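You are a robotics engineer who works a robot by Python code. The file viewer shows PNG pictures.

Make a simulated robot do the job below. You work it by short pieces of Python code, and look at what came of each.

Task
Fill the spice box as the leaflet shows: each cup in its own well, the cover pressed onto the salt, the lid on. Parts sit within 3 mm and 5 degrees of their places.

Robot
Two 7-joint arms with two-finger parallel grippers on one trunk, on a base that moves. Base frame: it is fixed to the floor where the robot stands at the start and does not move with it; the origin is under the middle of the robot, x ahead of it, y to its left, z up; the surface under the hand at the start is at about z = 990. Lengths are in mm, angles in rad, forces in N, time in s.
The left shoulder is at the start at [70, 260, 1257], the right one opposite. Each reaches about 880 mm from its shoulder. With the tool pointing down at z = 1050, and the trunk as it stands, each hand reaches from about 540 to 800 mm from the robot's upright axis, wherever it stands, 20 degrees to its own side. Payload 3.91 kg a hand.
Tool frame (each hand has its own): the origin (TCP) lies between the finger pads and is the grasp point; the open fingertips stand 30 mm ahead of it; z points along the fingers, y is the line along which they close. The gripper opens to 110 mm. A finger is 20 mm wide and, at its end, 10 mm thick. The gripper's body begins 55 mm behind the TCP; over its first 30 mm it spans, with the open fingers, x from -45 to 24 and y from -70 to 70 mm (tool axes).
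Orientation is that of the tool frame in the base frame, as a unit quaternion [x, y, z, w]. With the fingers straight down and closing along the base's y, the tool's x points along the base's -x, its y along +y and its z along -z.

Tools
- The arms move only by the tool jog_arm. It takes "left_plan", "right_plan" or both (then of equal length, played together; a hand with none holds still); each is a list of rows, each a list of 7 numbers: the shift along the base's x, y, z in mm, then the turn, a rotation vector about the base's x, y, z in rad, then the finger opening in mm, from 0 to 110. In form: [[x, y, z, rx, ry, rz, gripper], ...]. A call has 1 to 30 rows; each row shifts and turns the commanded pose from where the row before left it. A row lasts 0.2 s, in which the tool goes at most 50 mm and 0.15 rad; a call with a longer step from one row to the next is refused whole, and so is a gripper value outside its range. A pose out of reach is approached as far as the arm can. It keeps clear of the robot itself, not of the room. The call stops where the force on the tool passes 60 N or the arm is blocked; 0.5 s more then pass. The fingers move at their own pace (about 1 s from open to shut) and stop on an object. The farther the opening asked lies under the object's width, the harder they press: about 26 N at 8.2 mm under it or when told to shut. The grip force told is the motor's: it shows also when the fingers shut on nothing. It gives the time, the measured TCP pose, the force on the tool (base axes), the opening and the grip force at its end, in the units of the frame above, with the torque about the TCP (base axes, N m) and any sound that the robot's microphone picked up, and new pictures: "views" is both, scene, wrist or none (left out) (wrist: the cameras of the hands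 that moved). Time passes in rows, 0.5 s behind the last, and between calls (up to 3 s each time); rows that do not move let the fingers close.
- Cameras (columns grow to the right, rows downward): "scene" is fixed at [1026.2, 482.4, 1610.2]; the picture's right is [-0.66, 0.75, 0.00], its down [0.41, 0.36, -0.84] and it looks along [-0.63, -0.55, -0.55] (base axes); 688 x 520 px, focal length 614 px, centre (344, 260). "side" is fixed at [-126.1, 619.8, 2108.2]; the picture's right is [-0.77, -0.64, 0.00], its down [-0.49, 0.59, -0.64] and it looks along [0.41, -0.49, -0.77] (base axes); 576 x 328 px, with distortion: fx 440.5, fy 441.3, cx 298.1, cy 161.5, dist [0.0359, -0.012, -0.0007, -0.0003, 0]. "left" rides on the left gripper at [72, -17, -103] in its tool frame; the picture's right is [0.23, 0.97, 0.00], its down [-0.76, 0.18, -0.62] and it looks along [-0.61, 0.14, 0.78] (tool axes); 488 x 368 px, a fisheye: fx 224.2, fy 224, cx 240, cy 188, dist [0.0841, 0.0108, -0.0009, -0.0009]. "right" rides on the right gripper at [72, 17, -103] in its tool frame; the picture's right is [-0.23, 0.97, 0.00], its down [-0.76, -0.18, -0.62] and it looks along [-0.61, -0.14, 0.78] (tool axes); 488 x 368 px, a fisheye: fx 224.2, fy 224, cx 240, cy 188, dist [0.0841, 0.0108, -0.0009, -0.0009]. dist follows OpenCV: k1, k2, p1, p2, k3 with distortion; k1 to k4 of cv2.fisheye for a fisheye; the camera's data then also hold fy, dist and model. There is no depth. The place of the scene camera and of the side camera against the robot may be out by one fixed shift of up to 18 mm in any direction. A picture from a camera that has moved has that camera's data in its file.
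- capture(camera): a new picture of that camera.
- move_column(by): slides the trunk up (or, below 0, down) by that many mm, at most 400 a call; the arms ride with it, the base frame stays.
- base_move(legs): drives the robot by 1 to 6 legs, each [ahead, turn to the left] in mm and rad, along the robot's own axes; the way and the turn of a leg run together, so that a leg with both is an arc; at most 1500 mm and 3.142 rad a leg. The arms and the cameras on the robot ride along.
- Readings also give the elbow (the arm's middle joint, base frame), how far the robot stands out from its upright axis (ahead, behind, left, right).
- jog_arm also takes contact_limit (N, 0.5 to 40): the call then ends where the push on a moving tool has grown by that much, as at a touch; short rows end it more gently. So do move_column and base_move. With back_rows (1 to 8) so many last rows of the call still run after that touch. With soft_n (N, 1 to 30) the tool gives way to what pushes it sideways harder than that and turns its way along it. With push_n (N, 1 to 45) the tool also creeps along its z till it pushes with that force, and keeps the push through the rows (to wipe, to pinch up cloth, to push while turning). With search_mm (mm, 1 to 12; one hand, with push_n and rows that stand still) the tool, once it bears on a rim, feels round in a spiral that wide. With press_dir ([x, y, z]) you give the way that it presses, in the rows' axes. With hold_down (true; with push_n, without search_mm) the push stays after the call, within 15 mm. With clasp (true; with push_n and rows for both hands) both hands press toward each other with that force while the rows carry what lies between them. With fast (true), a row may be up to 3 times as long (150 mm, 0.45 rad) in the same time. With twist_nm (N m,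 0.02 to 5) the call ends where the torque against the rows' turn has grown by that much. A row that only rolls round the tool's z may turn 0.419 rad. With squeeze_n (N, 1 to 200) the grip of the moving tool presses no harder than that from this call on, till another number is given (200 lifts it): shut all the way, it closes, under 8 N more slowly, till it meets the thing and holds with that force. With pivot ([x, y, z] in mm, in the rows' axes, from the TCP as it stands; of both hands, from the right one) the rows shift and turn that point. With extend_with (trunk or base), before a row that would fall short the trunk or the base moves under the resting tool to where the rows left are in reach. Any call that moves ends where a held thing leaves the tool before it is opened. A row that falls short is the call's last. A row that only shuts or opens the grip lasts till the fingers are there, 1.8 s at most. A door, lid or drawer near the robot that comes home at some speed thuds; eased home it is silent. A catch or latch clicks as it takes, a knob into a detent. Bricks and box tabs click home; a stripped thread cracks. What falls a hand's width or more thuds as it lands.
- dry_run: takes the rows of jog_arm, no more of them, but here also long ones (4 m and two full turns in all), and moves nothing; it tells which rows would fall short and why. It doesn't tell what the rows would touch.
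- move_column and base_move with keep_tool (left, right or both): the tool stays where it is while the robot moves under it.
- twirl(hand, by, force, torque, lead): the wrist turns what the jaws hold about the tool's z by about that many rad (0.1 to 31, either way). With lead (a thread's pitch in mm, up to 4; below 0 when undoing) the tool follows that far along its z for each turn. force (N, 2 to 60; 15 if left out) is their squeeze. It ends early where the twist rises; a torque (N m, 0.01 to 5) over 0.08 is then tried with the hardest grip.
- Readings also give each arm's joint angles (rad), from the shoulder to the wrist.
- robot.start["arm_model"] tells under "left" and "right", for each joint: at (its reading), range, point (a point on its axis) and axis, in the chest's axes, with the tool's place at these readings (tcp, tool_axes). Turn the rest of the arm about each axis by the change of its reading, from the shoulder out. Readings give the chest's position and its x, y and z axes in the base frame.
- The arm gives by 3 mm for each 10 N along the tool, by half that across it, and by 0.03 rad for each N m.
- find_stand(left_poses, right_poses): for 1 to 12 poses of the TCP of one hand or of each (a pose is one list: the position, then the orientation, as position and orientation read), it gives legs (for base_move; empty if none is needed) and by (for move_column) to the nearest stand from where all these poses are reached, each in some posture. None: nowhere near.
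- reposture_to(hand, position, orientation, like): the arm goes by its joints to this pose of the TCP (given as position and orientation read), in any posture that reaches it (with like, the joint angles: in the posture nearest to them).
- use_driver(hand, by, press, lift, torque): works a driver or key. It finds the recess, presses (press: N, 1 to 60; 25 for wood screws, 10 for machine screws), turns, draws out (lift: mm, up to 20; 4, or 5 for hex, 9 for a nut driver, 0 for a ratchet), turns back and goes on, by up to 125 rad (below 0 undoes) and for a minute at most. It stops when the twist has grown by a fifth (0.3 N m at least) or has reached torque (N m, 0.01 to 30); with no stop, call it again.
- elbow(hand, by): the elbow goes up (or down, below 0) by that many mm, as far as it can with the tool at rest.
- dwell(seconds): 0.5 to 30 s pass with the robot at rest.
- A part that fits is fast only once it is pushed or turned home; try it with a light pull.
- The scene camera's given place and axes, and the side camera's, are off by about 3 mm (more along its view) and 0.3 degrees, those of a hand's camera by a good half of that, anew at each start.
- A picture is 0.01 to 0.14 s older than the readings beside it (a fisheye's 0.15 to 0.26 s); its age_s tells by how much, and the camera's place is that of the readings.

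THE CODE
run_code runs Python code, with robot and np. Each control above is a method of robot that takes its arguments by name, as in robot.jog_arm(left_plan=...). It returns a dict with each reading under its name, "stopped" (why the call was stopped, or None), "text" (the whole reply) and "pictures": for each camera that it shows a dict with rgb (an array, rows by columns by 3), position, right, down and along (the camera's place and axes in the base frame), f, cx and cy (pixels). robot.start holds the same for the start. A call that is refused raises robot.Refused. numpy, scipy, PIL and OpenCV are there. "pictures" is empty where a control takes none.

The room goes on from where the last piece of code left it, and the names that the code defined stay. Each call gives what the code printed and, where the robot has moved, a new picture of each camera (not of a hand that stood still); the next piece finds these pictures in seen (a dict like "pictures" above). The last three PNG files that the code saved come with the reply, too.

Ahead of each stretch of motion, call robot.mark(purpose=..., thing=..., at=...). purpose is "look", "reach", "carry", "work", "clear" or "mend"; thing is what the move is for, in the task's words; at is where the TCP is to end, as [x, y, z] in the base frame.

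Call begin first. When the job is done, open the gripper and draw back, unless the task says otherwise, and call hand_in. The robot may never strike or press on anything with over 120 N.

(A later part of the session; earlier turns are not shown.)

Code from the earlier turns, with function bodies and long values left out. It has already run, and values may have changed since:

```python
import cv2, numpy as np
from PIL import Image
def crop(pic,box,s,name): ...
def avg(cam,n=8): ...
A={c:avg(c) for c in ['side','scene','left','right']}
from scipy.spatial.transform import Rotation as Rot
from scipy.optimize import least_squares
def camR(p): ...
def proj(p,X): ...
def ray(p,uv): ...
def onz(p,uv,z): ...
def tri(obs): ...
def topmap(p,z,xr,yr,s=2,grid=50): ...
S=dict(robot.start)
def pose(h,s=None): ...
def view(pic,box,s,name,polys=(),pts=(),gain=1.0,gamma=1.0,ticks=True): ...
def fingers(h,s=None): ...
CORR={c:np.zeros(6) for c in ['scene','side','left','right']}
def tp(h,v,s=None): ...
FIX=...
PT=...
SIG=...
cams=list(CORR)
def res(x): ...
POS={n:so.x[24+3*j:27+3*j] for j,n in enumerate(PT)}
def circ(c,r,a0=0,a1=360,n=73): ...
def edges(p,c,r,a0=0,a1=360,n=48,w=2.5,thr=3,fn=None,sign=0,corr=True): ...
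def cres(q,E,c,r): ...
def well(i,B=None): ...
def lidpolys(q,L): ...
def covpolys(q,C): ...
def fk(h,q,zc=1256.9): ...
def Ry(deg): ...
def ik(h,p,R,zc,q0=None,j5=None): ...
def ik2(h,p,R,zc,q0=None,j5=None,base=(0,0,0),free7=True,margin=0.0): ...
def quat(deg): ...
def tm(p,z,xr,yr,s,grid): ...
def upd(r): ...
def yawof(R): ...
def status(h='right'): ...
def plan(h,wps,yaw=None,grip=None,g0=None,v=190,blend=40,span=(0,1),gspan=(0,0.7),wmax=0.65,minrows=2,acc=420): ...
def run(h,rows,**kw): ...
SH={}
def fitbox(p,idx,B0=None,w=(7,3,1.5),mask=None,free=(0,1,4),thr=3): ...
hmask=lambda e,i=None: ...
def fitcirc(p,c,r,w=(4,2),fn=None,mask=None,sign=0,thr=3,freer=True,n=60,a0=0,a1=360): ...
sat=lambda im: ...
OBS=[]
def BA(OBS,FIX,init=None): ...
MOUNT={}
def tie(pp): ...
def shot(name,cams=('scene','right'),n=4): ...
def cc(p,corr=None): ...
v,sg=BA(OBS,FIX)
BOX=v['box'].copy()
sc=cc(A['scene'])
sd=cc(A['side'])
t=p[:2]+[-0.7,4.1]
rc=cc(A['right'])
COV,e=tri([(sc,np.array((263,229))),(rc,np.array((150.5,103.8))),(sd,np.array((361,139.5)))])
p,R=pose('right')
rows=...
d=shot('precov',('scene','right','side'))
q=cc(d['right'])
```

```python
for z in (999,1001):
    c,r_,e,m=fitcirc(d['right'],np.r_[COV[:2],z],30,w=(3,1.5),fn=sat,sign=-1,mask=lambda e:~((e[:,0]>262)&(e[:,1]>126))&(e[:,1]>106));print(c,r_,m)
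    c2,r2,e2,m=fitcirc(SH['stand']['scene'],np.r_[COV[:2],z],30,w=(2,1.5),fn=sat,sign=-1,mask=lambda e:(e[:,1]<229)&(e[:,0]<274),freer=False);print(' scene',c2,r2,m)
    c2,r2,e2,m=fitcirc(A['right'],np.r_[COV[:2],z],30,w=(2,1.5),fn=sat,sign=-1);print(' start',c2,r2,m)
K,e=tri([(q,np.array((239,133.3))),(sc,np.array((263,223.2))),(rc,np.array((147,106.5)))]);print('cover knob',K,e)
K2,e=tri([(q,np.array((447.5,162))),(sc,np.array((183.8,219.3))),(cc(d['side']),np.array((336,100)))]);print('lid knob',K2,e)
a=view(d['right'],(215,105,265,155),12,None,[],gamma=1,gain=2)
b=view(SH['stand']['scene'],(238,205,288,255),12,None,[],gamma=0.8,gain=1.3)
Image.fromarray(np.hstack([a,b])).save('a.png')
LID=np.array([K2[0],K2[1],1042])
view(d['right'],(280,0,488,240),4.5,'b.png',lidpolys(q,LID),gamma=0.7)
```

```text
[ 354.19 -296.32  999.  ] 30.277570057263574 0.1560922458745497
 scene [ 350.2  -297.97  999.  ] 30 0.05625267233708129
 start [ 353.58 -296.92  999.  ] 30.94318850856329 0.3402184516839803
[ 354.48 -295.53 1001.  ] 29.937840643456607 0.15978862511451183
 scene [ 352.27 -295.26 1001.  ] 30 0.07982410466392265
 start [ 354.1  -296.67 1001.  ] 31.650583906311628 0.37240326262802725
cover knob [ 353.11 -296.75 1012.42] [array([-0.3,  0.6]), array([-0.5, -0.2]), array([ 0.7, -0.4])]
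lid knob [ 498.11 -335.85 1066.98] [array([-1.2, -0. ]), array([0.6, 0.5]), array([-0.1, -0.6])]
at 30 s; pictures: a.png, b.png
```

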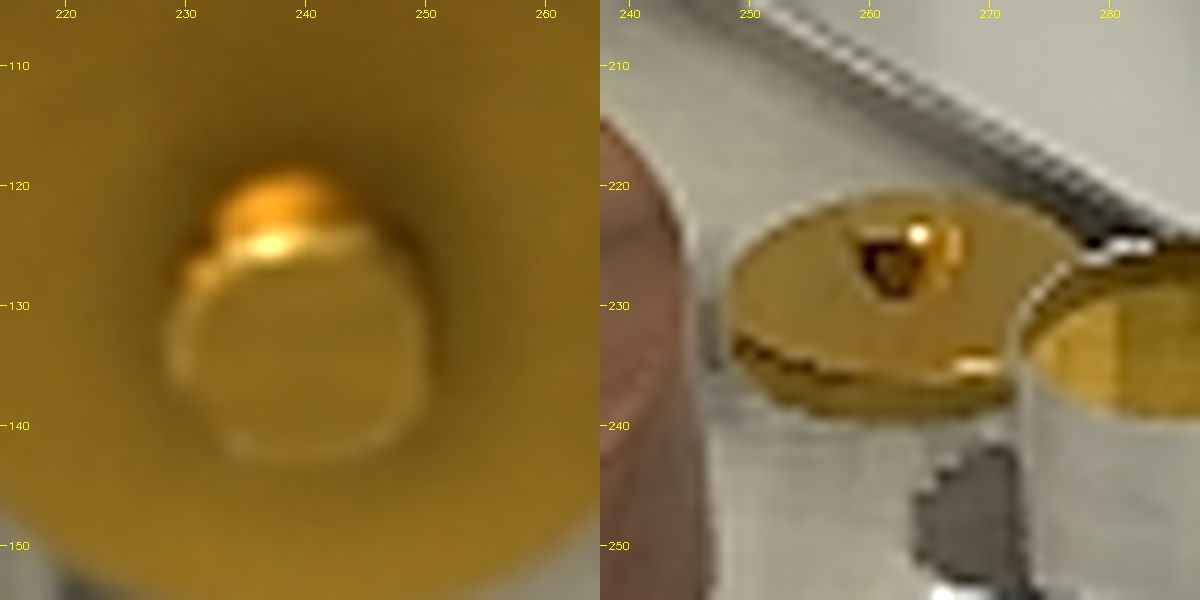

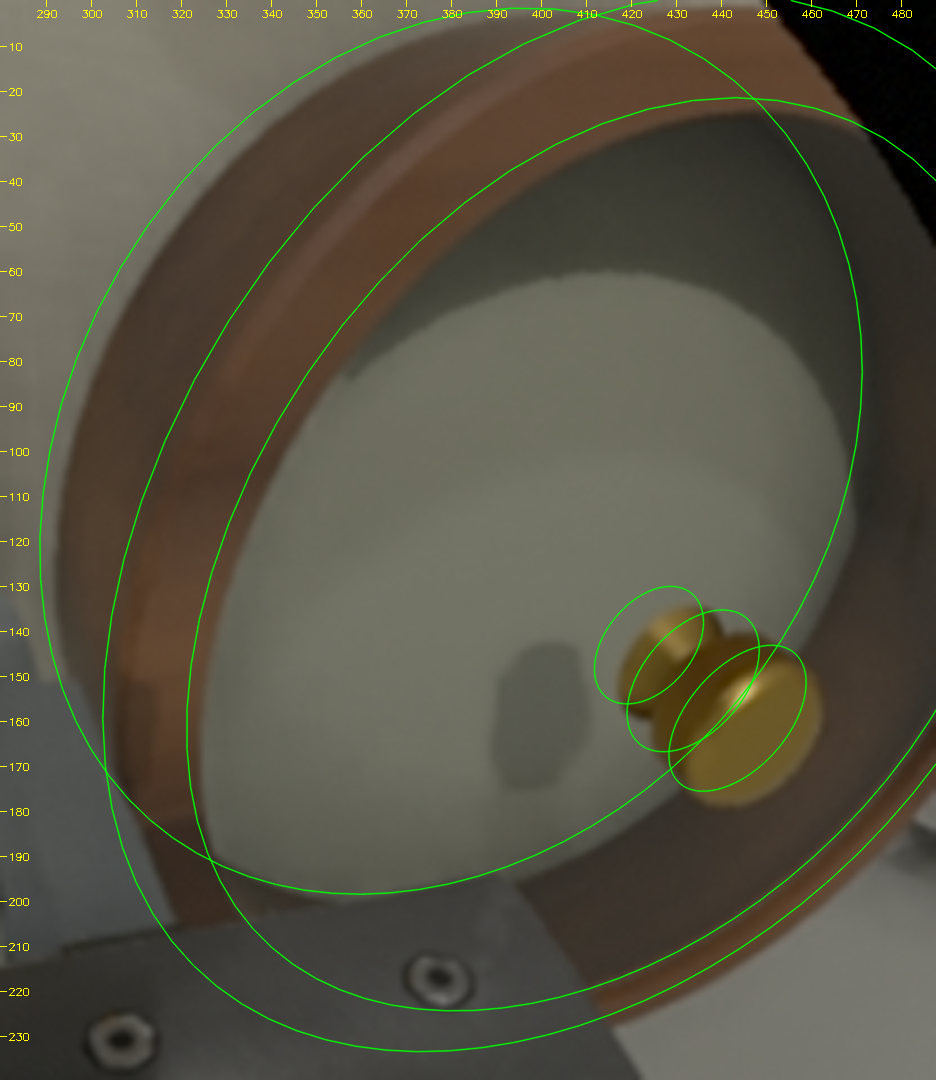

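```python
COV=np.array([354.4,-295.8,1001])
robot.mark(purpose='reach',thing='cover',at=[COV[0],COV[1],1031])
r=run('right',plan('right',[(COV[0],COV[1],1036)],-97,30,36))
d=shot('precov2',('right',));q=cc(d['right'])
mk=lambda e:((e[:,0]<258)&(e[:,1]<140)&(e[:,1]>120))|((e[:,0]>228)&(e[:,0]<262)&(e[:,1]>165))|((e[:,0]>260)&(e[:,1]<127)&(e[:,1]>118))
c,r_,e,m=fitcirc(d['right'],COV,30,w=(3,1.5),fn=sat,sign=-1,mask=mk);print(c,r_,m)
view(d['right'],(170,85,310,205),8,'a.png',covpolys(q,COV),e,gamma=0.7)
```

```text
t 30.9 stop None | p [ 354.3 -294.4 1037.1] yaw -97.1 zaxis [-2.6  3. ] | w 30.5 gf 0.0 F [0.4, -0.6, 0.0] T [-0.01, 0.01, -0.02] 
   elbow [128.7, -341.9, 1352.6] q [2.318, 1.175, -2.452, 1.869, -1.328, 0.206, -2.566] chest [10.5, 283.3, 1257.2]
  >> right joints allow a turn about the tool's z of: [5.585, -0.349]
[ 354.73 -293.57 1001.  ] 29.55433257414503 0.10651742225301059
at 31 s; pictures: scene, right, side, a.png
```

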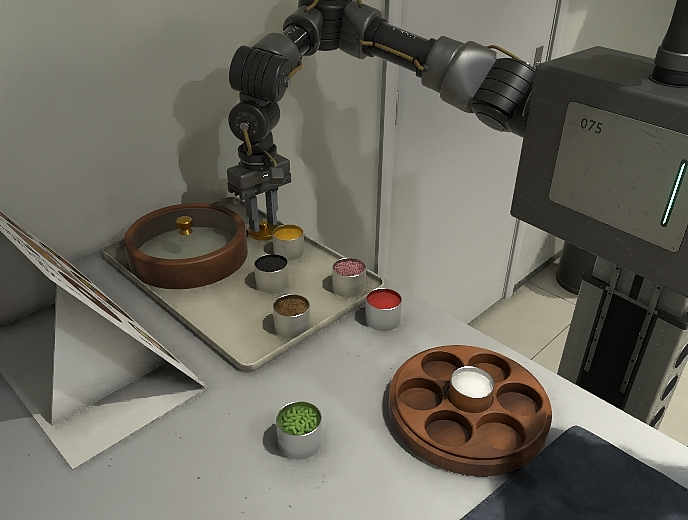

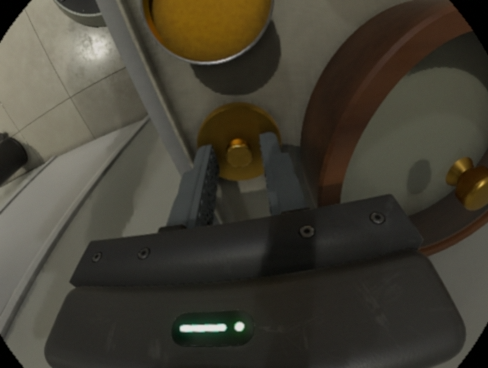

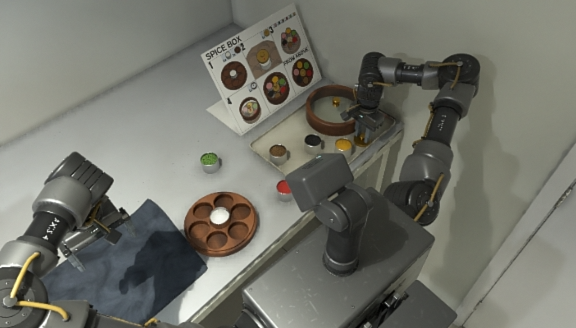

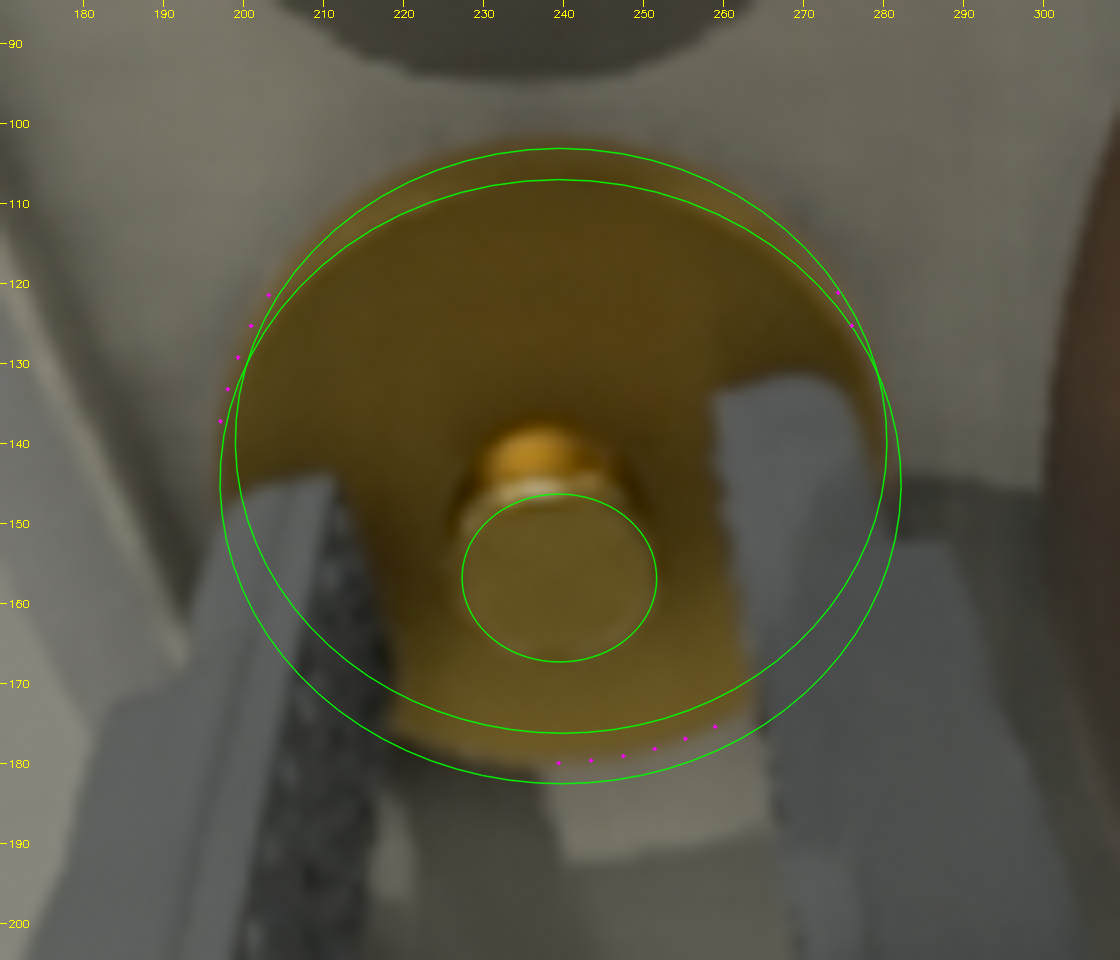

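```python
cp=robot.capture(camera='right');print({k:v_ for k,v_ in cp.items() if k!='pictures'},cp['pictures']['right']['position'],d['right']['rawpos'],cp['pictures']['right']['age_s'])
print(np.abs(cp['pictures']['right']['rgb'].astype(float)-d['right']['f32']).max())
rows=[[0,0,-2,0,0,0,30]]*2+[[0,0,-0.8,0,0,0,30]]*6+[[0,0,0.7,0,0,0,30]]
r=run('right',rows,contact_limit=2.5,back_rows=1)
```

```text
{'stopped': None, 'text': 'taken', 'taken': ''} [ 380.3 -224.  1141.9] [ 380.3 -224.  1141.9] 0.202
4.25
t 32.7 stop None | p [ 354.3 -294.6 1033.8] yaw -97.1 zaxis [0.2 2.8] | w 30.5 gf 0.1 F [0.2, 0.8, 0.6] T [0.0, -0.01, -0.03] 
   elbow [128.0, -341.2, 1349.3] q [2.309, 1.176, -2.45, 1.868, -1.323, 0.201, -2.567] chest [10.6, 283.2, 1257.2]
  >> right joints allow a turn about the tool's z of: [5.585, -0.349]
  >> a touch in row 5; it went on from row 9
at 33 s; pictures: scene, right, side
```

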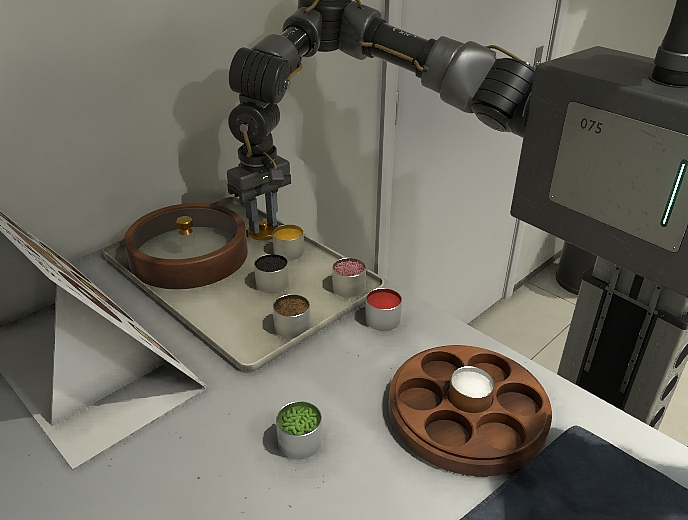

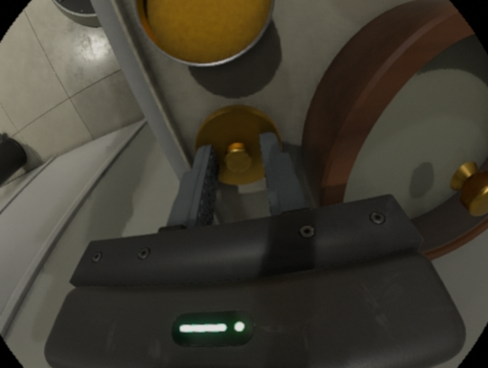

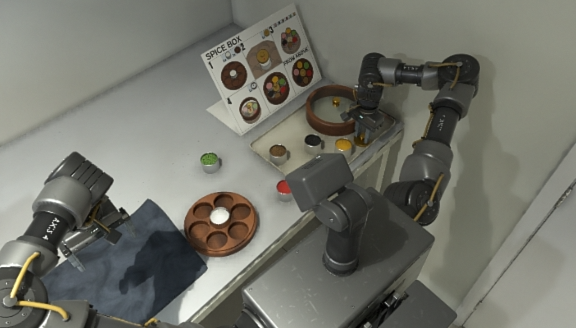

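```python
r=run('right',[[0,0,-0.8,0,0,0,26],[0,0,0,0,0,0,0],[0,0,0,0,0,0,0]],squeeze_n=200)
d=shot('covgrip',('right',));PCG=pose('right')[0]
assert 10<S['right_gripper_width']<20
p,_=pose('right');w=well(6)
robot.mark(purpose='carry',thing='cover',at=[w[0],w[1],1076])
rows=plan('right',[(p[0],p[1],1135),(w[0],w[1],1135),(w[0],w[1],1093)],-82,0,blend=[(45,50),(70,36)],v=220,span=(0.15,0.9))
r=run('right',rows+[[0,0,0,0,0,0,0]])
d=shot('covover',('scene','right','left'))
q=cc(d['right']);p,R=pose('right')
C=p-[0,0,31];RIM=np.r_[BOX[:2],1043]
view(d['right'],(150,70,330,220),6,'a.png',[proj(q,circ(well(i),29.4)) for i in range(6)]+[proj(q,circ(C,30)),proj(q,circ(RIM,28))],gamma=0.7)
view(d['scene'],(430,340,520,420),11,'b.png',[],gamma=0.8)
view(d['left'],(20,20,120,120),9,'c.png',[],gamma=0.8)
```

```text
t 33.9 stop None | p [ 354.7 -294.4 1033.5] yaw -97.1 zaxis [ 6.8 -4.7] | w 16.3 gf 25.9 F [1.1, -0.6, 0.9] T [-0.01, 0.0, 0.02] 
   elbow [123.3, -344.9, 1348.9] q [2.313, 1.18, -2.449, 1.878, -1.323, 0.188, -2.56] chest [10.6, 283.3, 1257.2]
  >> left_mean force: [-0.16, -0.19, -0.15]
  >> right_mean force: [0.24, -0.24, 0.8]
  >> right joints allow a turn about the tool's z of: [5.585, -0.349]
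t 38.7 stop None | p [ 482.8  242.1 1092.2] yaw -82.3 zaxis [-1.3 -1.5] | w 16.3 gf 26.5 F [-0.1, 0.3, 0.5] T [0.01, -0.01, -0.03] 
   elbow [374.3, 35.9, 1433.5] q [2.094, -0.098, -1.97, 1.646, -1.079, 0.487, -1.662] chest [10.7, 283.8, 1257.1]
  >> right joints allow a turn about the tool's z of: [4.712, -1.571]
at 39 s; pictures: scene, right, side, a.png, b.png, c.png
```

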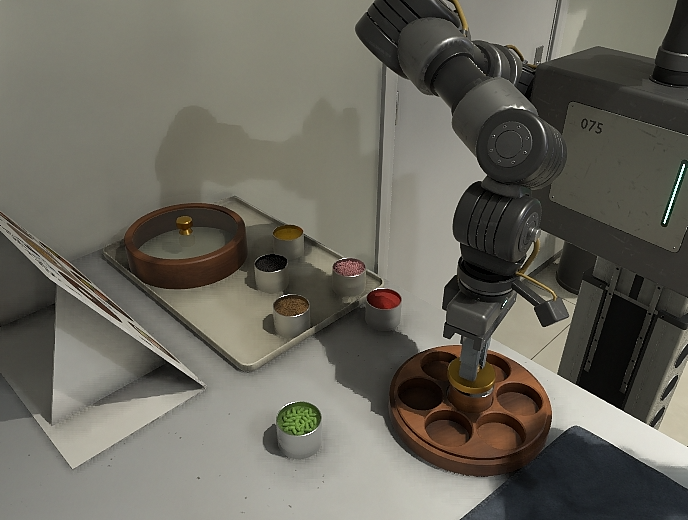

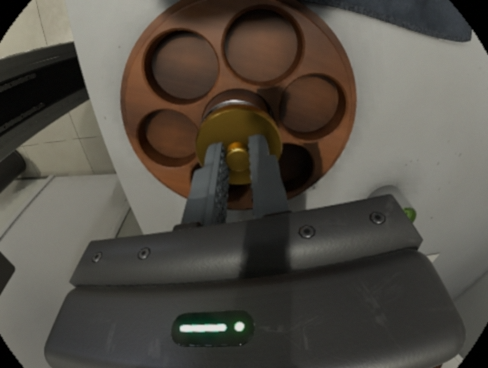

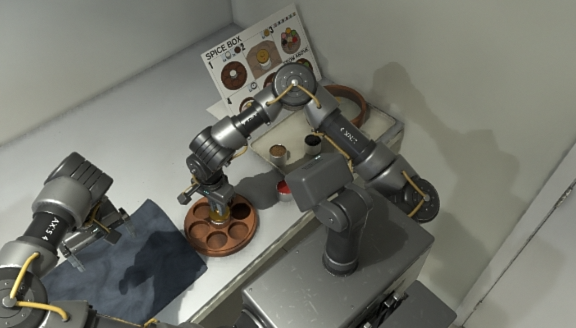

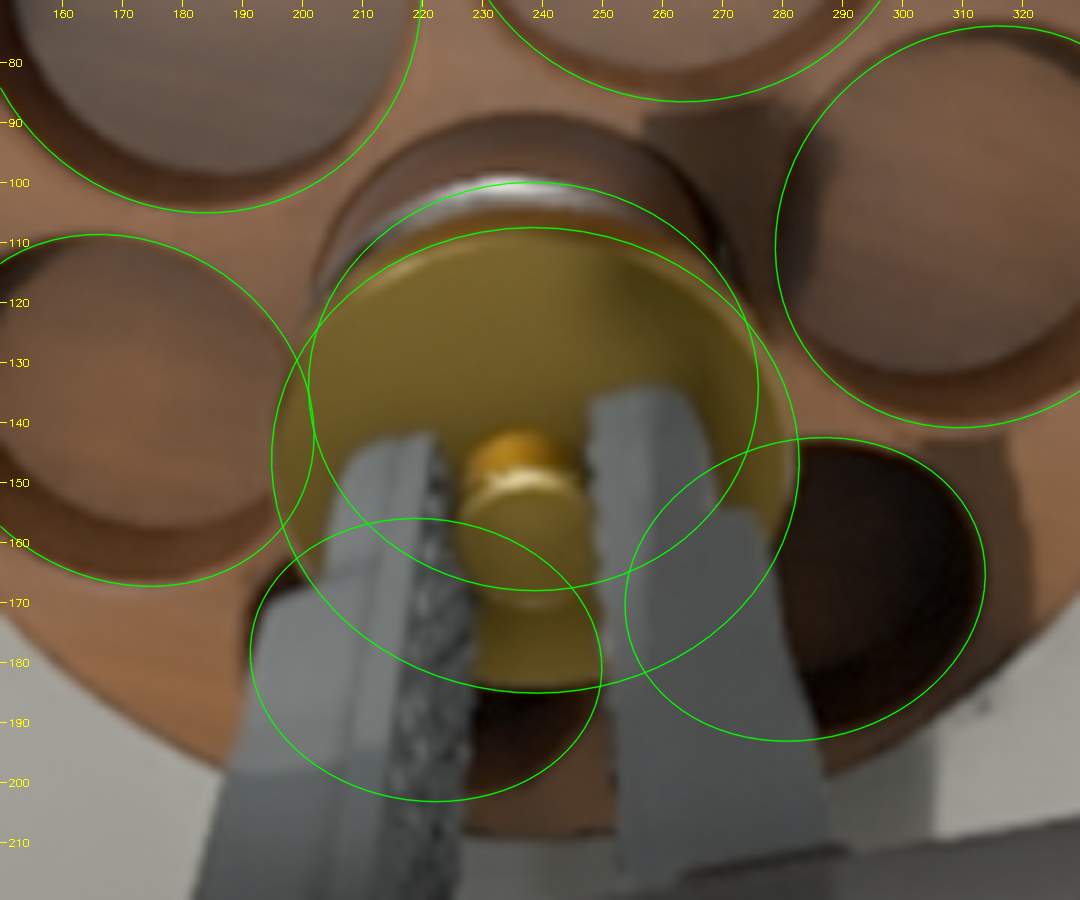

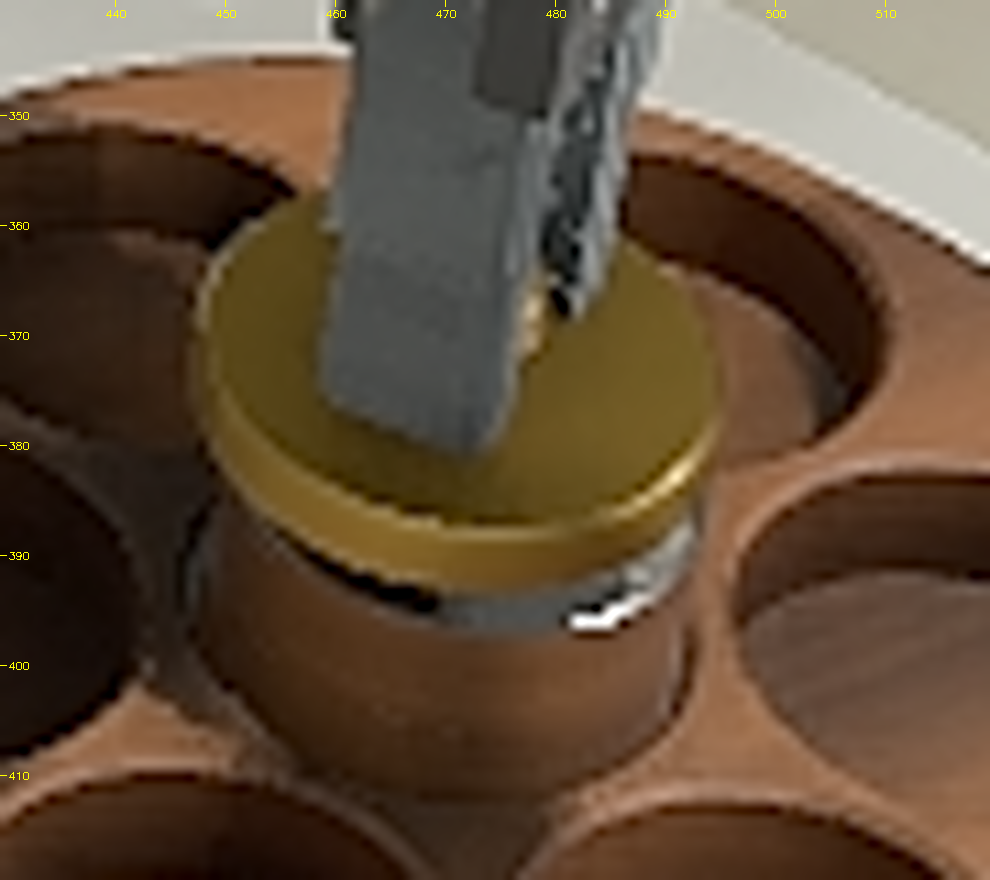

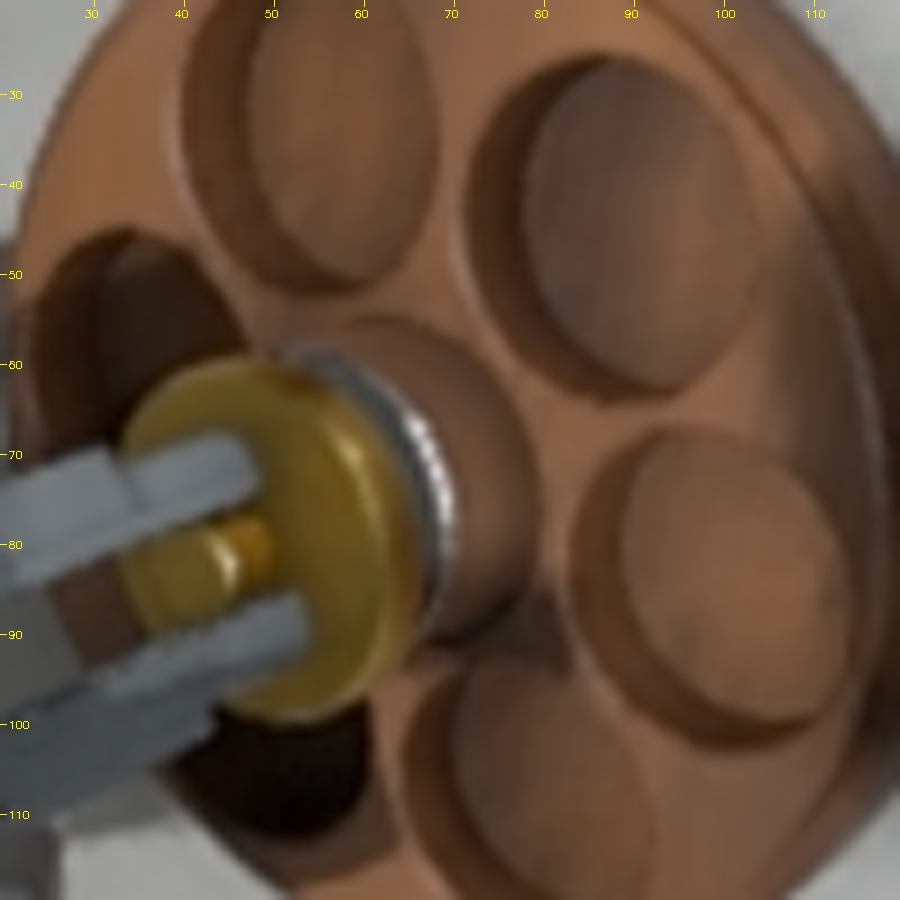

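```python
def reg(p,idx,mask=None):
    # shift camera so that the box fits BOX
    B,E,m=fitbox(p,idx,BOX,w=(2.5,1.5),mask=mask,free=(0,1))
    q=dict(p);q['position']=p['position']-np.r_[B[:2]-BOX[:2],0];print('reg',p['cam'],B[:2]-BOX[:2],round(m,2),sum(len(e) for e in E.values()))
    return q
pr=reg(d['right'],[0,1,2,3,5],lambda e,i:(e[:,0]<192)|(e[:,0]>290)|(e[:,1]<106))
ps=reg(d['scene'],[0,1,2,5]);pl=reg(d['left'],[0,1,2,3])
yel=lambda im:(im[...,1]-im[...,2])/(im[...,0]+15)*100
cr,rr,er,m=fitcirc(pr,C,30,w=(2.5,1.5),fn=yel,sign=-1,mask=lambda e:((e[:,1]>128)&(e[:,1]<157))|((e[:,0]>229)&(e[:,0]<249)&(e[:,1]>170)));print('cover right',cr,rr,m)
cs,rs,es,m=fitcirc(ps,C,30,w=(2.5,1.5),fn=yel,sign=-1,mask=lambda e:((e[:,0]<458)&(e[:,1]<369))|((e[:,0]>486)&(e[:,1]<377)));print('cover scene',cs,rs,m)
cl,rl,el,m=fitcirc(pl,C,30,w=(2.5,1.5),fn=yel,sign=-1,mask=lambda e:((e[:,0]<47)&(e[:,1]<67))|((e[:,0]>44)&(e[:,0]<55)&(e[:,1]>96)));print('cover left',cl,rl,m)
so=least_squares(lambda x:np.r_[cres(cc(pr),er,x[:3],x[3]),cres(cc(ps),es,x[:3],x[4]),cres(cc(pl),el,x[:3],x[5]),(x[3:]-30)/0.3],np.r_[C,30,30,30]);print('cover',so.x,so.fun.std());CV=so.x[:3]
blu=lambda im:(im[...,2]+5)/(im[...,0]+15)*100
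p0=SH['precov']['scene']
c0,r0,e0,m=fitcirc(p0,RIM,28,w=(2,1.5),fn=blu,sign=-1);print('rim scene',c0,r0,m)
c1,r1,e1,m=fitcirc(pr,RIM,28,w=(2.5,1.5),fn=blu,sign=-1,mask=lambda e:e[:,1]<113,freer=False);print('rim right',c1,r1,m)
c2,r2,e2,m=fitcirc(pl,RIM,28,w=(2,1.5),fn=blu,sign=-1,mask=lambda e:(e[:,0]>54)&(e[:,1]<88),freer=False);print('rim left',c2,r2,m)
pin=reg(SH['saltin']['right'],[0,1,2,3],hmask)
c3,r3,e3,m=fitcirc(pin,RIM,28,w=(2,1.5),fn=lambda im:im[...,2],sign=-1);print('rim saltin',c3,r3,m)
so=least_squares(lambda x:np.r_[cres(cc(p0),e0,x[:3],x[3]),cres(cc(pr),e1,x[:3],x[4]),cres(cc(pl),e2,x[:3],x[5]),(x[3:]-28.2)/0.3],np.r_[RIM,28,28,28]);print('rim',so.x,so.fun.std());RM=so.x[:3]
print('shift',RM-CV)
a=view(pr,(185,85,295,195),5,None,[],np.vstack([er,e1]));b=view(p0,(445,355,500,410),10,None,[],e0);c_=view(ps,(443,350,498,405),10,None,[],es);d_=view(pl,(25,50,80,105),10,None,[],np.vstack([el,e2]))
Image.fromarray(np.vstack([np.hstack([a,b]),np.hstack([c_,d_])])).save('a.png')
```

```text
reg right [-1.1   0.92] 0.28 202
reg scene [ 0.06 -0.08] 0.21 219
reg left [-0.46  0.08] 0.23 229
cover right [ 482.97  240.64 1061.2 ] 29.430609628760976 0.23780586556855507
cover scene [ 483.05  241.59 1061.2 ] 29.187649840611368 0.20054087696467315
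cover left [ 483.81  236.27 1061.2 ] 29.686526903865413 0.5988932619903784
cover [ 483.08  241.15 1061.61   29.49   29.52   29.95] 0.7289654942775529
rim scene [ 481.53  243.31 1043.  ] 27.826650645234288 0.23687259392930407
rim right [ 481.8   243.59 1043.  ] 28 0.18952548499660896
rim left [ 481.52  244.86 1043.  ] 28 0.1666991321046953
reg right [-0.    1.01] 0.3 160
rim saltin [ 482.06  243.41 1043.  ] 27.88577135332429 0.35513694646772387
rim [ 481.54  243.39 1042.83   27.94   28.17   28.48] 0.3924783162345716
shift [ -1.54   2.24 -18.78]
at 39 s; pictures: a.png
```

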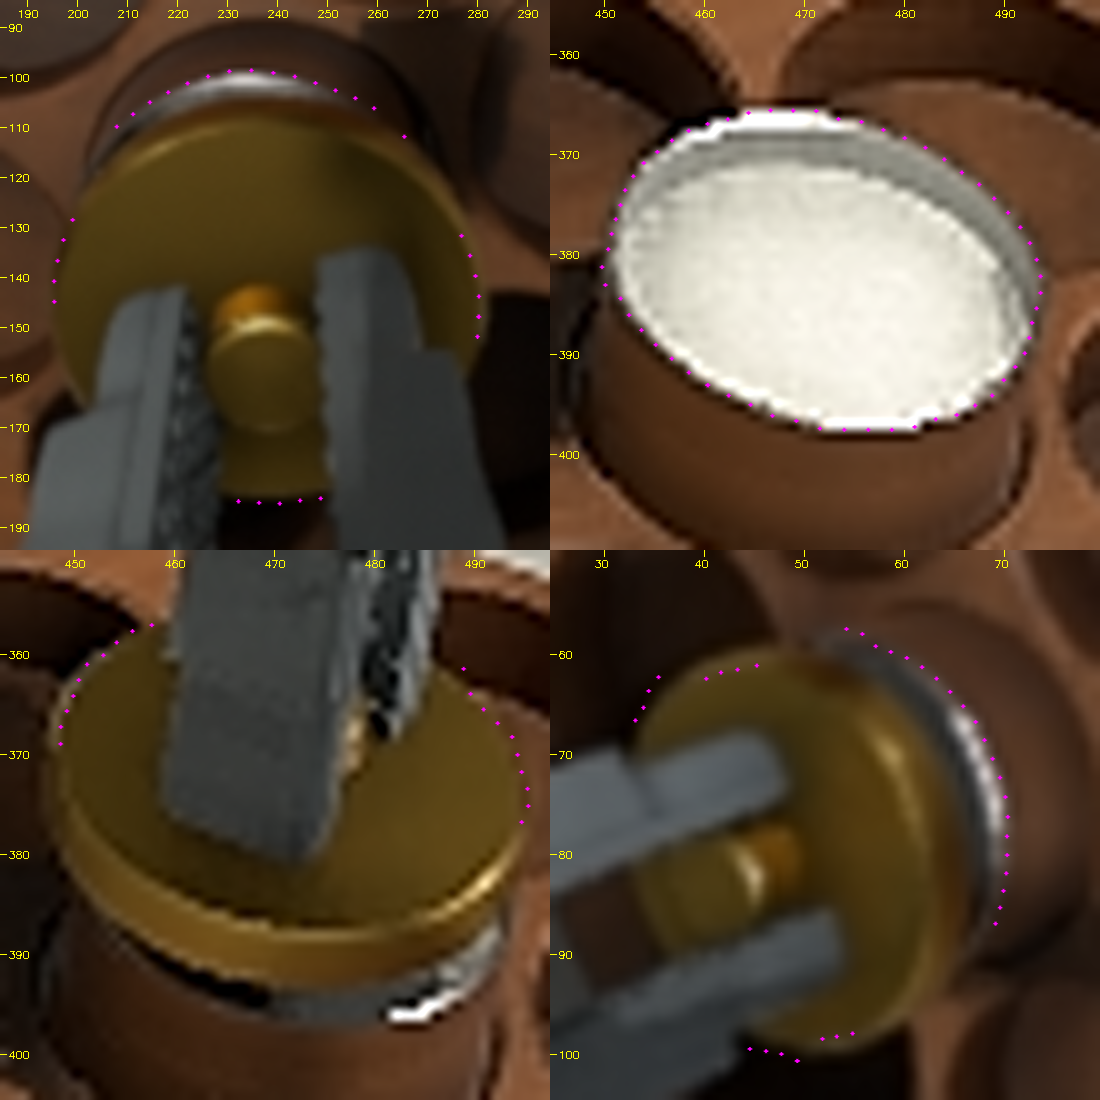

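```python
p,_=pose('right');t=p[:2]+[-1.3,2.3]
robot.mark(purpose='carry',thing='cover',at=[t[0],t[1],1076])
rows=[[-0.9,1.6,-2,0,0,0,0],[-0.4,0.7,-3,0,0,0,0],[0,0,-2.5,0,0,0,0]]+[[0,0,-1.2,0,0,0,0]]*9
r=run('right',rows,contact_limit=4)
d=shot('covtouch',('scene','right','left'))
a=view(d['right'],(185,85,295,195),5,None,gamma=0.8);b=view(d['scene'],(440,360,500,420),9,None,gamma=0.8);c_=view(d['left'],(25,45,85,105),9,None,gamma=0.8)
Image.fromarray(np.hstack([a[:540],b,c_])).save('a.png')
```

```text
t 41.4 stop stopped in row 11 (right hand): the force on the tool changed by as much as was asked; the commanded pose now lies on the row's line, as far along as the tool got | p [ 480.6  244.3 1078.6] yaw -82.3 zaxis [ 0.2 -2.8] | w 16.3 gf 25.9 F [2.5, 0.7, 0.7] T [0.02, -0.1, -0.02] 
   elbow [382.3, 36.5, 1423.2] q [2.068, -0.105, -1.976, 1.656, -1.07, 0.454, -1.646] chest [10.8, 283.7, 1257.1]
  >> right joints allow a turn about the tool's z of: [4.712, -1.571]
  >> stopped in row 11 (right hand): the force on the tool changed by as much as was asked; the commanded pose now lies on the row's line, as far along as the tool got
at 41 s; pictures: scene, right, side, a.png
```

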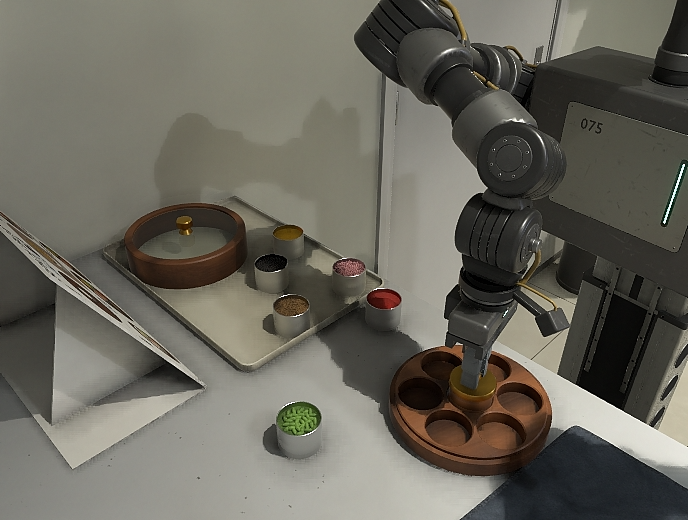

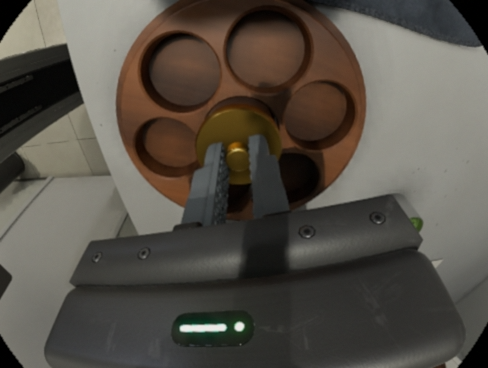

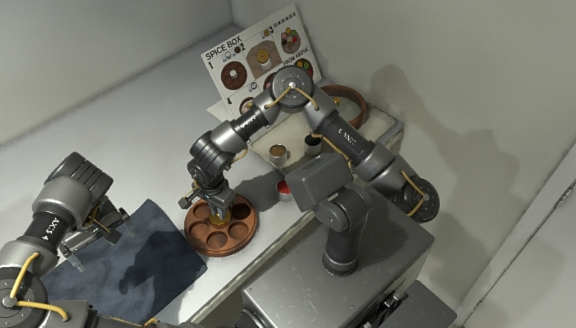

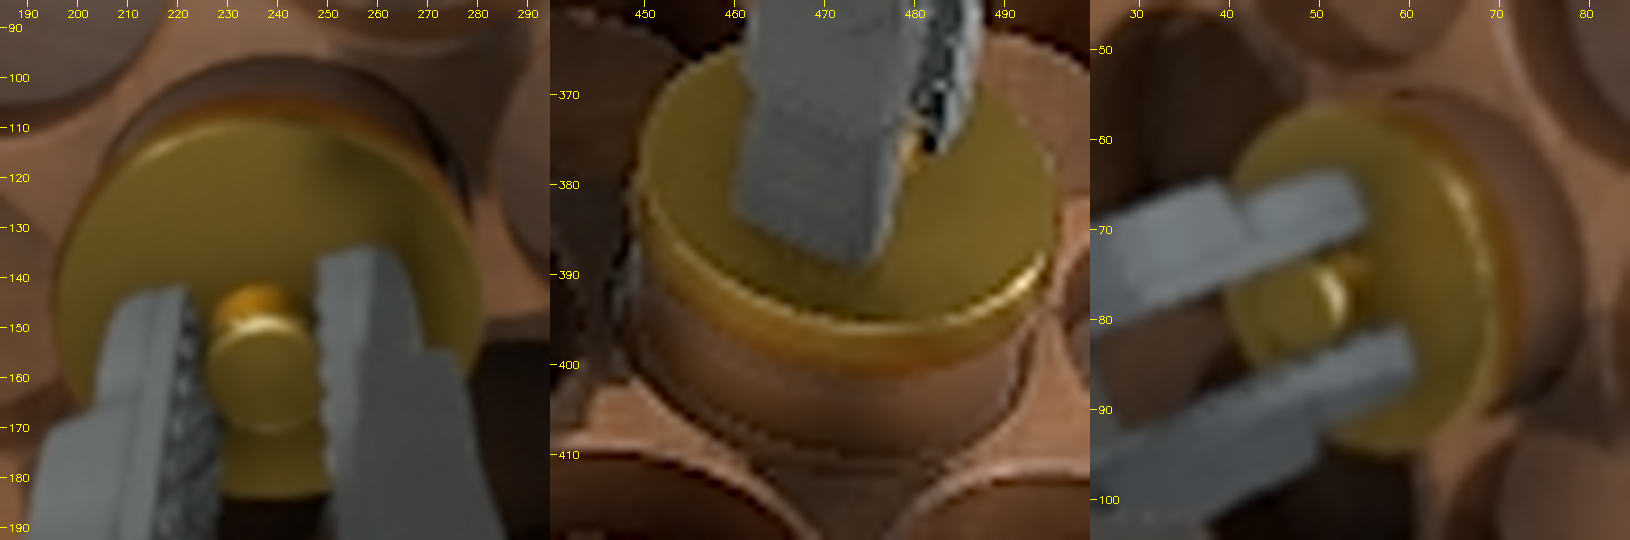

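```python
robot.mark(purpose='work',thing='cover',at=[481.5,244.4,1074.5])
rows=[[0.8,0.1,-0.5,0,0,0,0]]+[[0,0,-1.0,0,0,0,0]]*12
r=run('right',rows,contact_limit=22)
d=shot('covpress',('scene','right','left'))
a=view(d['right'],(185,85,295,195),5,None,gamma=0.8);b=view(d['scene'],(440,360,500,420),9,None,gamma=0.8);c_=view(d['left'],(25,45,85,105),9,None,gamma=0.8)
Image.fromarray(np.hstack([a[:540],b,c_])).save('a.png')
```

```text
t 44.6 stop stopped in row 13 (right hand): the force on the tool changed by as much as was asked; the commanded pose now lies on the row's line, as far along as the tool got | p [ 480.6  244.  1077.2] yaw -82.5 zaxis [5.6 0.4] | w 16.3 gf 26.0 F [0.7, -0.4, 0.6] T [-0.03, 0.03, 0.01] 
   elbow [382.2, 35.7, 1420.4] q [2.063, -0.105, -1.976, 1.658, -1.07, 0.445, -1.642] chest [10.4, 283.6, 1256.9]
  >> right joints allow a turn about the tool's z of: [4.712, -1.571]
  >> heard: snap
  >> stopped in row 13 (right hand): the force on the tool changed by as much as was asked; the commanded pose now lies on the row's line, as far along as the tool got
at 45 s; pictures: scene, side, a.png
```

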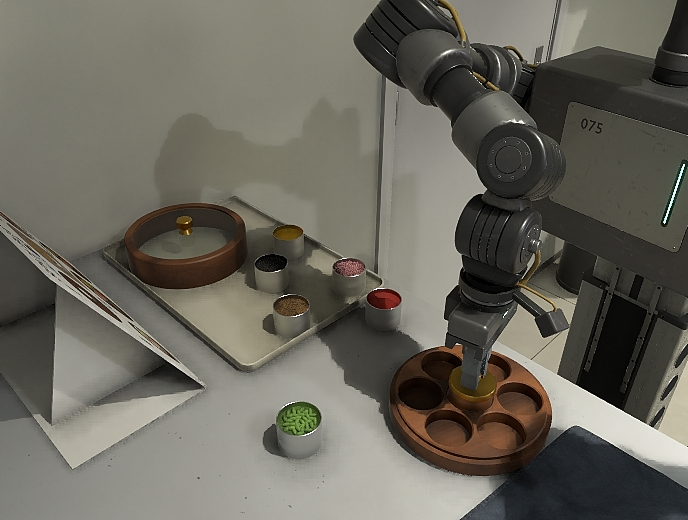

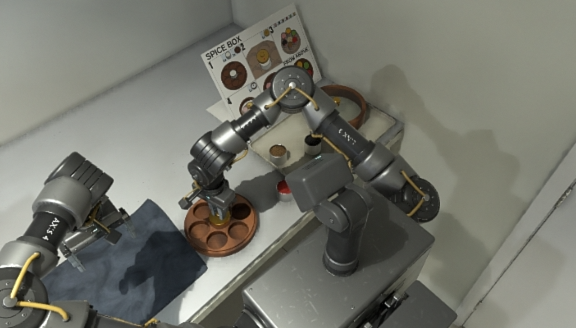

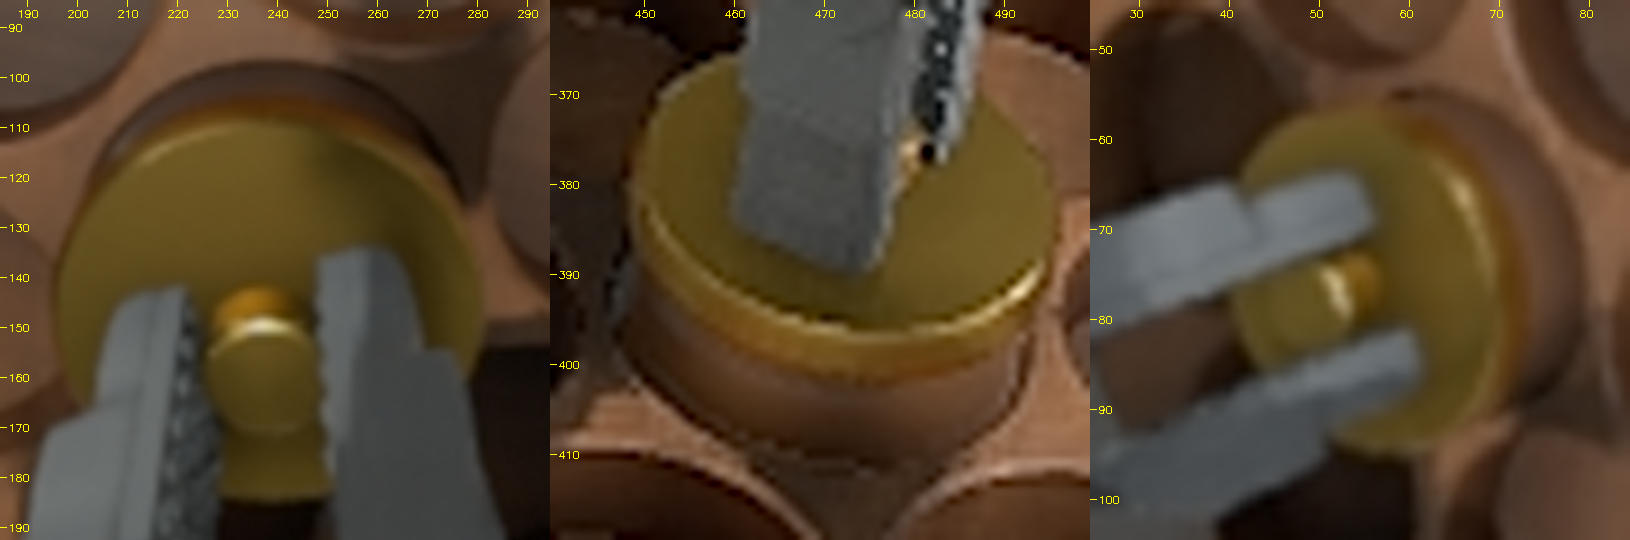

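```python
robot.mark(purpose='work',thing='cover',at=[481,244,1085])
r=run('right',[[0.4,0,3.5,0,0,0,0],[0.3,0,4.5,0,0,0,0]]+[[0,0,0,0,0,0,0]]*4)
d=shot('covpull',('scene','right','left'))
a=view(d['right'],(185,85,295,195),5,None,gamma=0.8);b=view(d['scene'],(440,360,500,420),9,None,gamma=0.8);c_=view(d['left'],(25,45,85,105),9,None,gamma=0.8)
Image.fromarray(np.hstack([a[:540],b,c_])).save('a.png')
```

```text
t 45.9 stop None | p [ 482.7  243.7 1084.5] yaw -82.0 zaxis [-7.2  0.9] | w 16.3 gf 25.7 F [-0.1, -0.3, -1.3] T [-0.01, 0.02, 0.0] 
   elbow [383.9, 34.1, 1428.3] q [2.075, -0.103, -1.972, 1.644, -1.075, 0.475, -1.663] chest [10.6, 283.6, 1257.1]
  >> left_mean force: [-0.36, -0.26, -0.01]
  >> right_mean force: [-0.1, -0.16, -1.34]
  >> right joints allow a turn about the tool's z of: [4.712, -1.571]
at 46 s; pictures: scene, right, side, a.png
```

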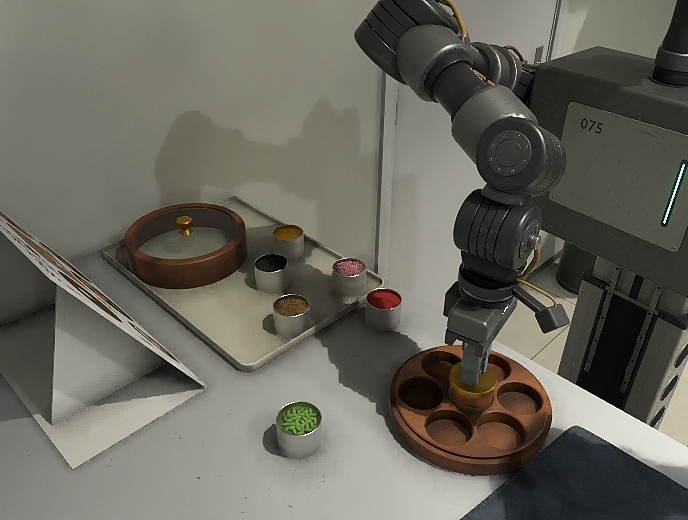

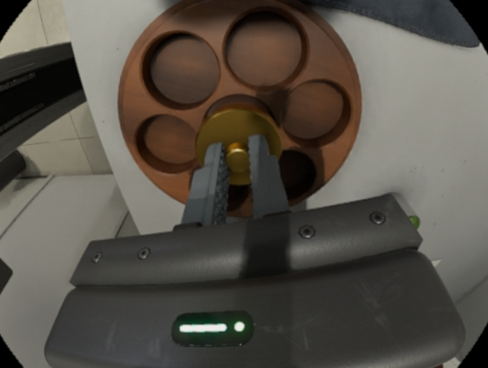

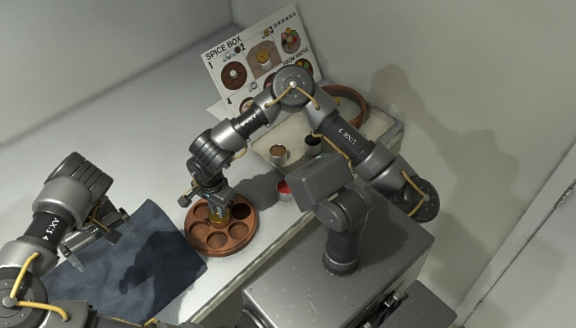

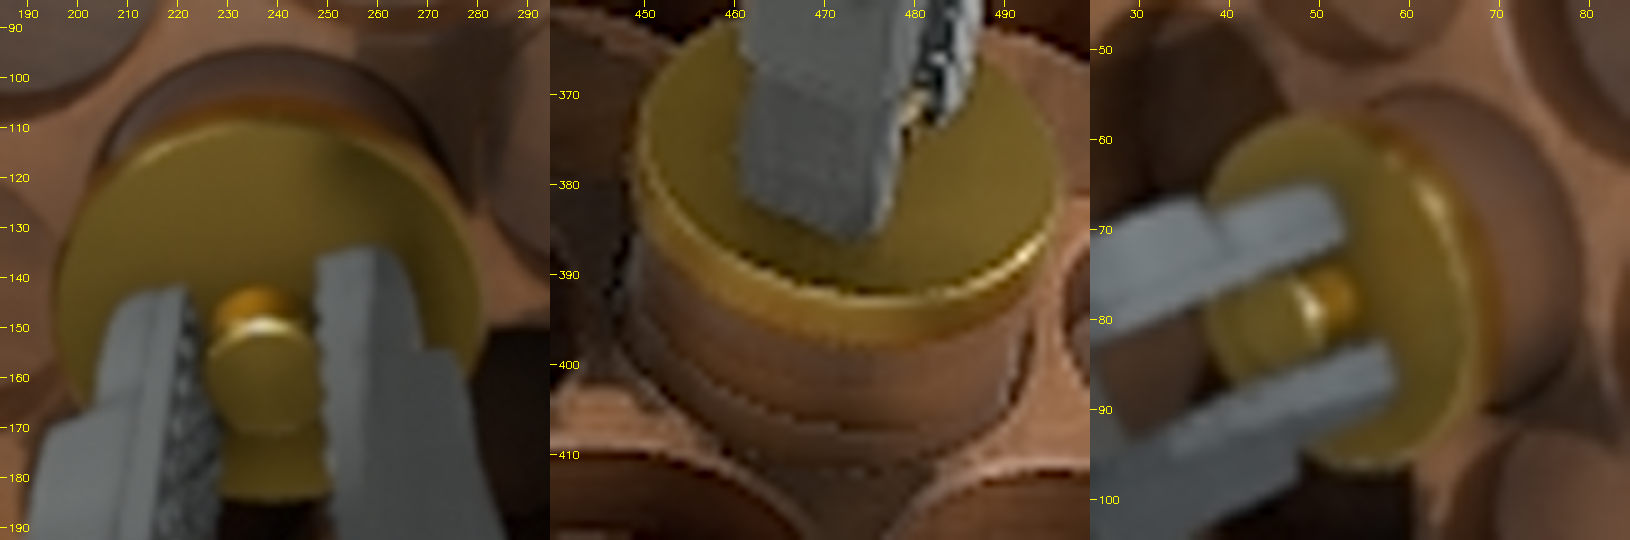

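```python
robot.mark(purpose='carry',thing='salt cup',at=[482,244,1077])
r=run('right',[[0,0,-3,0,0,0,0],[0,0,-2.5,0,0,0,0]]+[[0,0,-1.2,0,0,0,0]]*6,contact_limit=5)
assert S['right_position'][2]<1079
def release(thing,opening):
    p,_=pose('right');robot.mark(purpose='clear',thing=thing,at=[p[0],p[1],p[2]+40])
    return run('right',[[0,0,0,0,0,0,opening]])
RZ={n:1035.5 for n in('pink','black','brown','yellow')};RZ.update(red=1033,green=1033)
def cupfit(p,c,n):
    fn=(lambda im:-np.log(im.mean(2)+10)*50) if n=='black' else sat
    return fitcirc(p,c,26.1,w=(5,2.5,1.5),fn=fn,sign=-1,thr=1.5)
def reach(n,yaw,g0,off=0,up=30):
    p,_=pose('right');t=POS[n][:2]-off*Ry(yaw)[:2,0]
    robot.mark(purpose='reach',thing=n+' spice cup',at=[t[0],t[1],RZ[n]+11.5])
    zt=1130
    rows=plan('right',[(p[0],p[1],zt),(t[0],t[1],zt),(t[0],t[1],RZ[n]+43)],yaw,80,g0,blend=[(zt-p[2]-up,70),(70,45)],v=220,gspan=(0.3,0.8),span=(0.15,0.92))
    dr=robot.dry_run(right_plan=rows)['text'];print(len(rows),dr);assert dr.startswith('every')
    run('right',rows)
    d=shot('pre'+n)
    c,r_,e,m=cupfit(d['right'],np.r_[POS[n][:2],RZ[n]],n);print(n,'seen',c,round(r_,2),len(e),round(m,2),'was',POS[n])
    view(d['right'],(160,80,320,200),5,'a.png',[],e,gamma=0.8)
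    return c
release('cover',32)
c=reach('pink',-90,32,up=15)
```

```text
t 47.7 stop stopped in row 6 (right hand): the force on the tool changed by as much as was asked; the commanded pose now lies on the row's line, as far along as the tool got | p [ 483.4  244.4 1076.4] yaw -82.1 zaxis [-4.3  1.1] | w 16.3 gf 26.0 F [-0.2, -0.6, 0.8] T [0.02, -0.02, -0.03] 
   elbow [382.6, 35.1, 1423.5] q [2.061, -0.106, -1.979, 1.648, -1.072, 0.459, -1.662] chest [10.4, 283.6, 1257.1]
  >> right joints allow a turn about the tool's z of: [4.712, -1.571]
  >> stopped in row 6 (right hand): the force on the tool changed by as much as was asked; the commanded pose now lies on the row's line, as far along as the tool got
t 48.2 stop None | p [ 483.6  244.6 1076.3] yaw -82.1 zaxis [-4.3  1.1] | w 32.1 gf 0.1 F [0.1, 0.2, 0.4] T [0.03, -0.02, 0.01] 
   elbow [382.6, 35.1, 1423.5] q [2.061, -0.106, -1.979, 1.646, -1.072, 0.459, -1.66] chest [10.7, 283.6, 1257.1]
  >> left_mean force: [0.13, -0.29, 0.08]
  >> right_mean force: [0.0, -0.24, 0.3]
  >> right joints allow a turn about the tool's z of: [4.712, -1.571]
12 every row is in reach
t 51.1 stop None | p [ 378.8  -52.1 1078.8] yaw -89.9 zaxis [-5.7 -0. ] | w 80.1 gf 0.1 F [0.0, 0.5, 0.0] T [0.02, -0.01, -0.02] 
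   elbow [259.6, -244.6, 1423.0] q [2.196, 0.709, -2.133, 2.29, -1.173, 0.271, -1.787] chest [9.7, 284.1, 1257.9]
  >> right joints allow a turn about the tool's z of: [4.712, -1.222]
pink seen [ 381.34  -52.91 1035.5 ] 26.53 58 0.3 was [ 382.15  -52.74 1035.53]
at 51 s; pictures: scene, right, side, a.png
```

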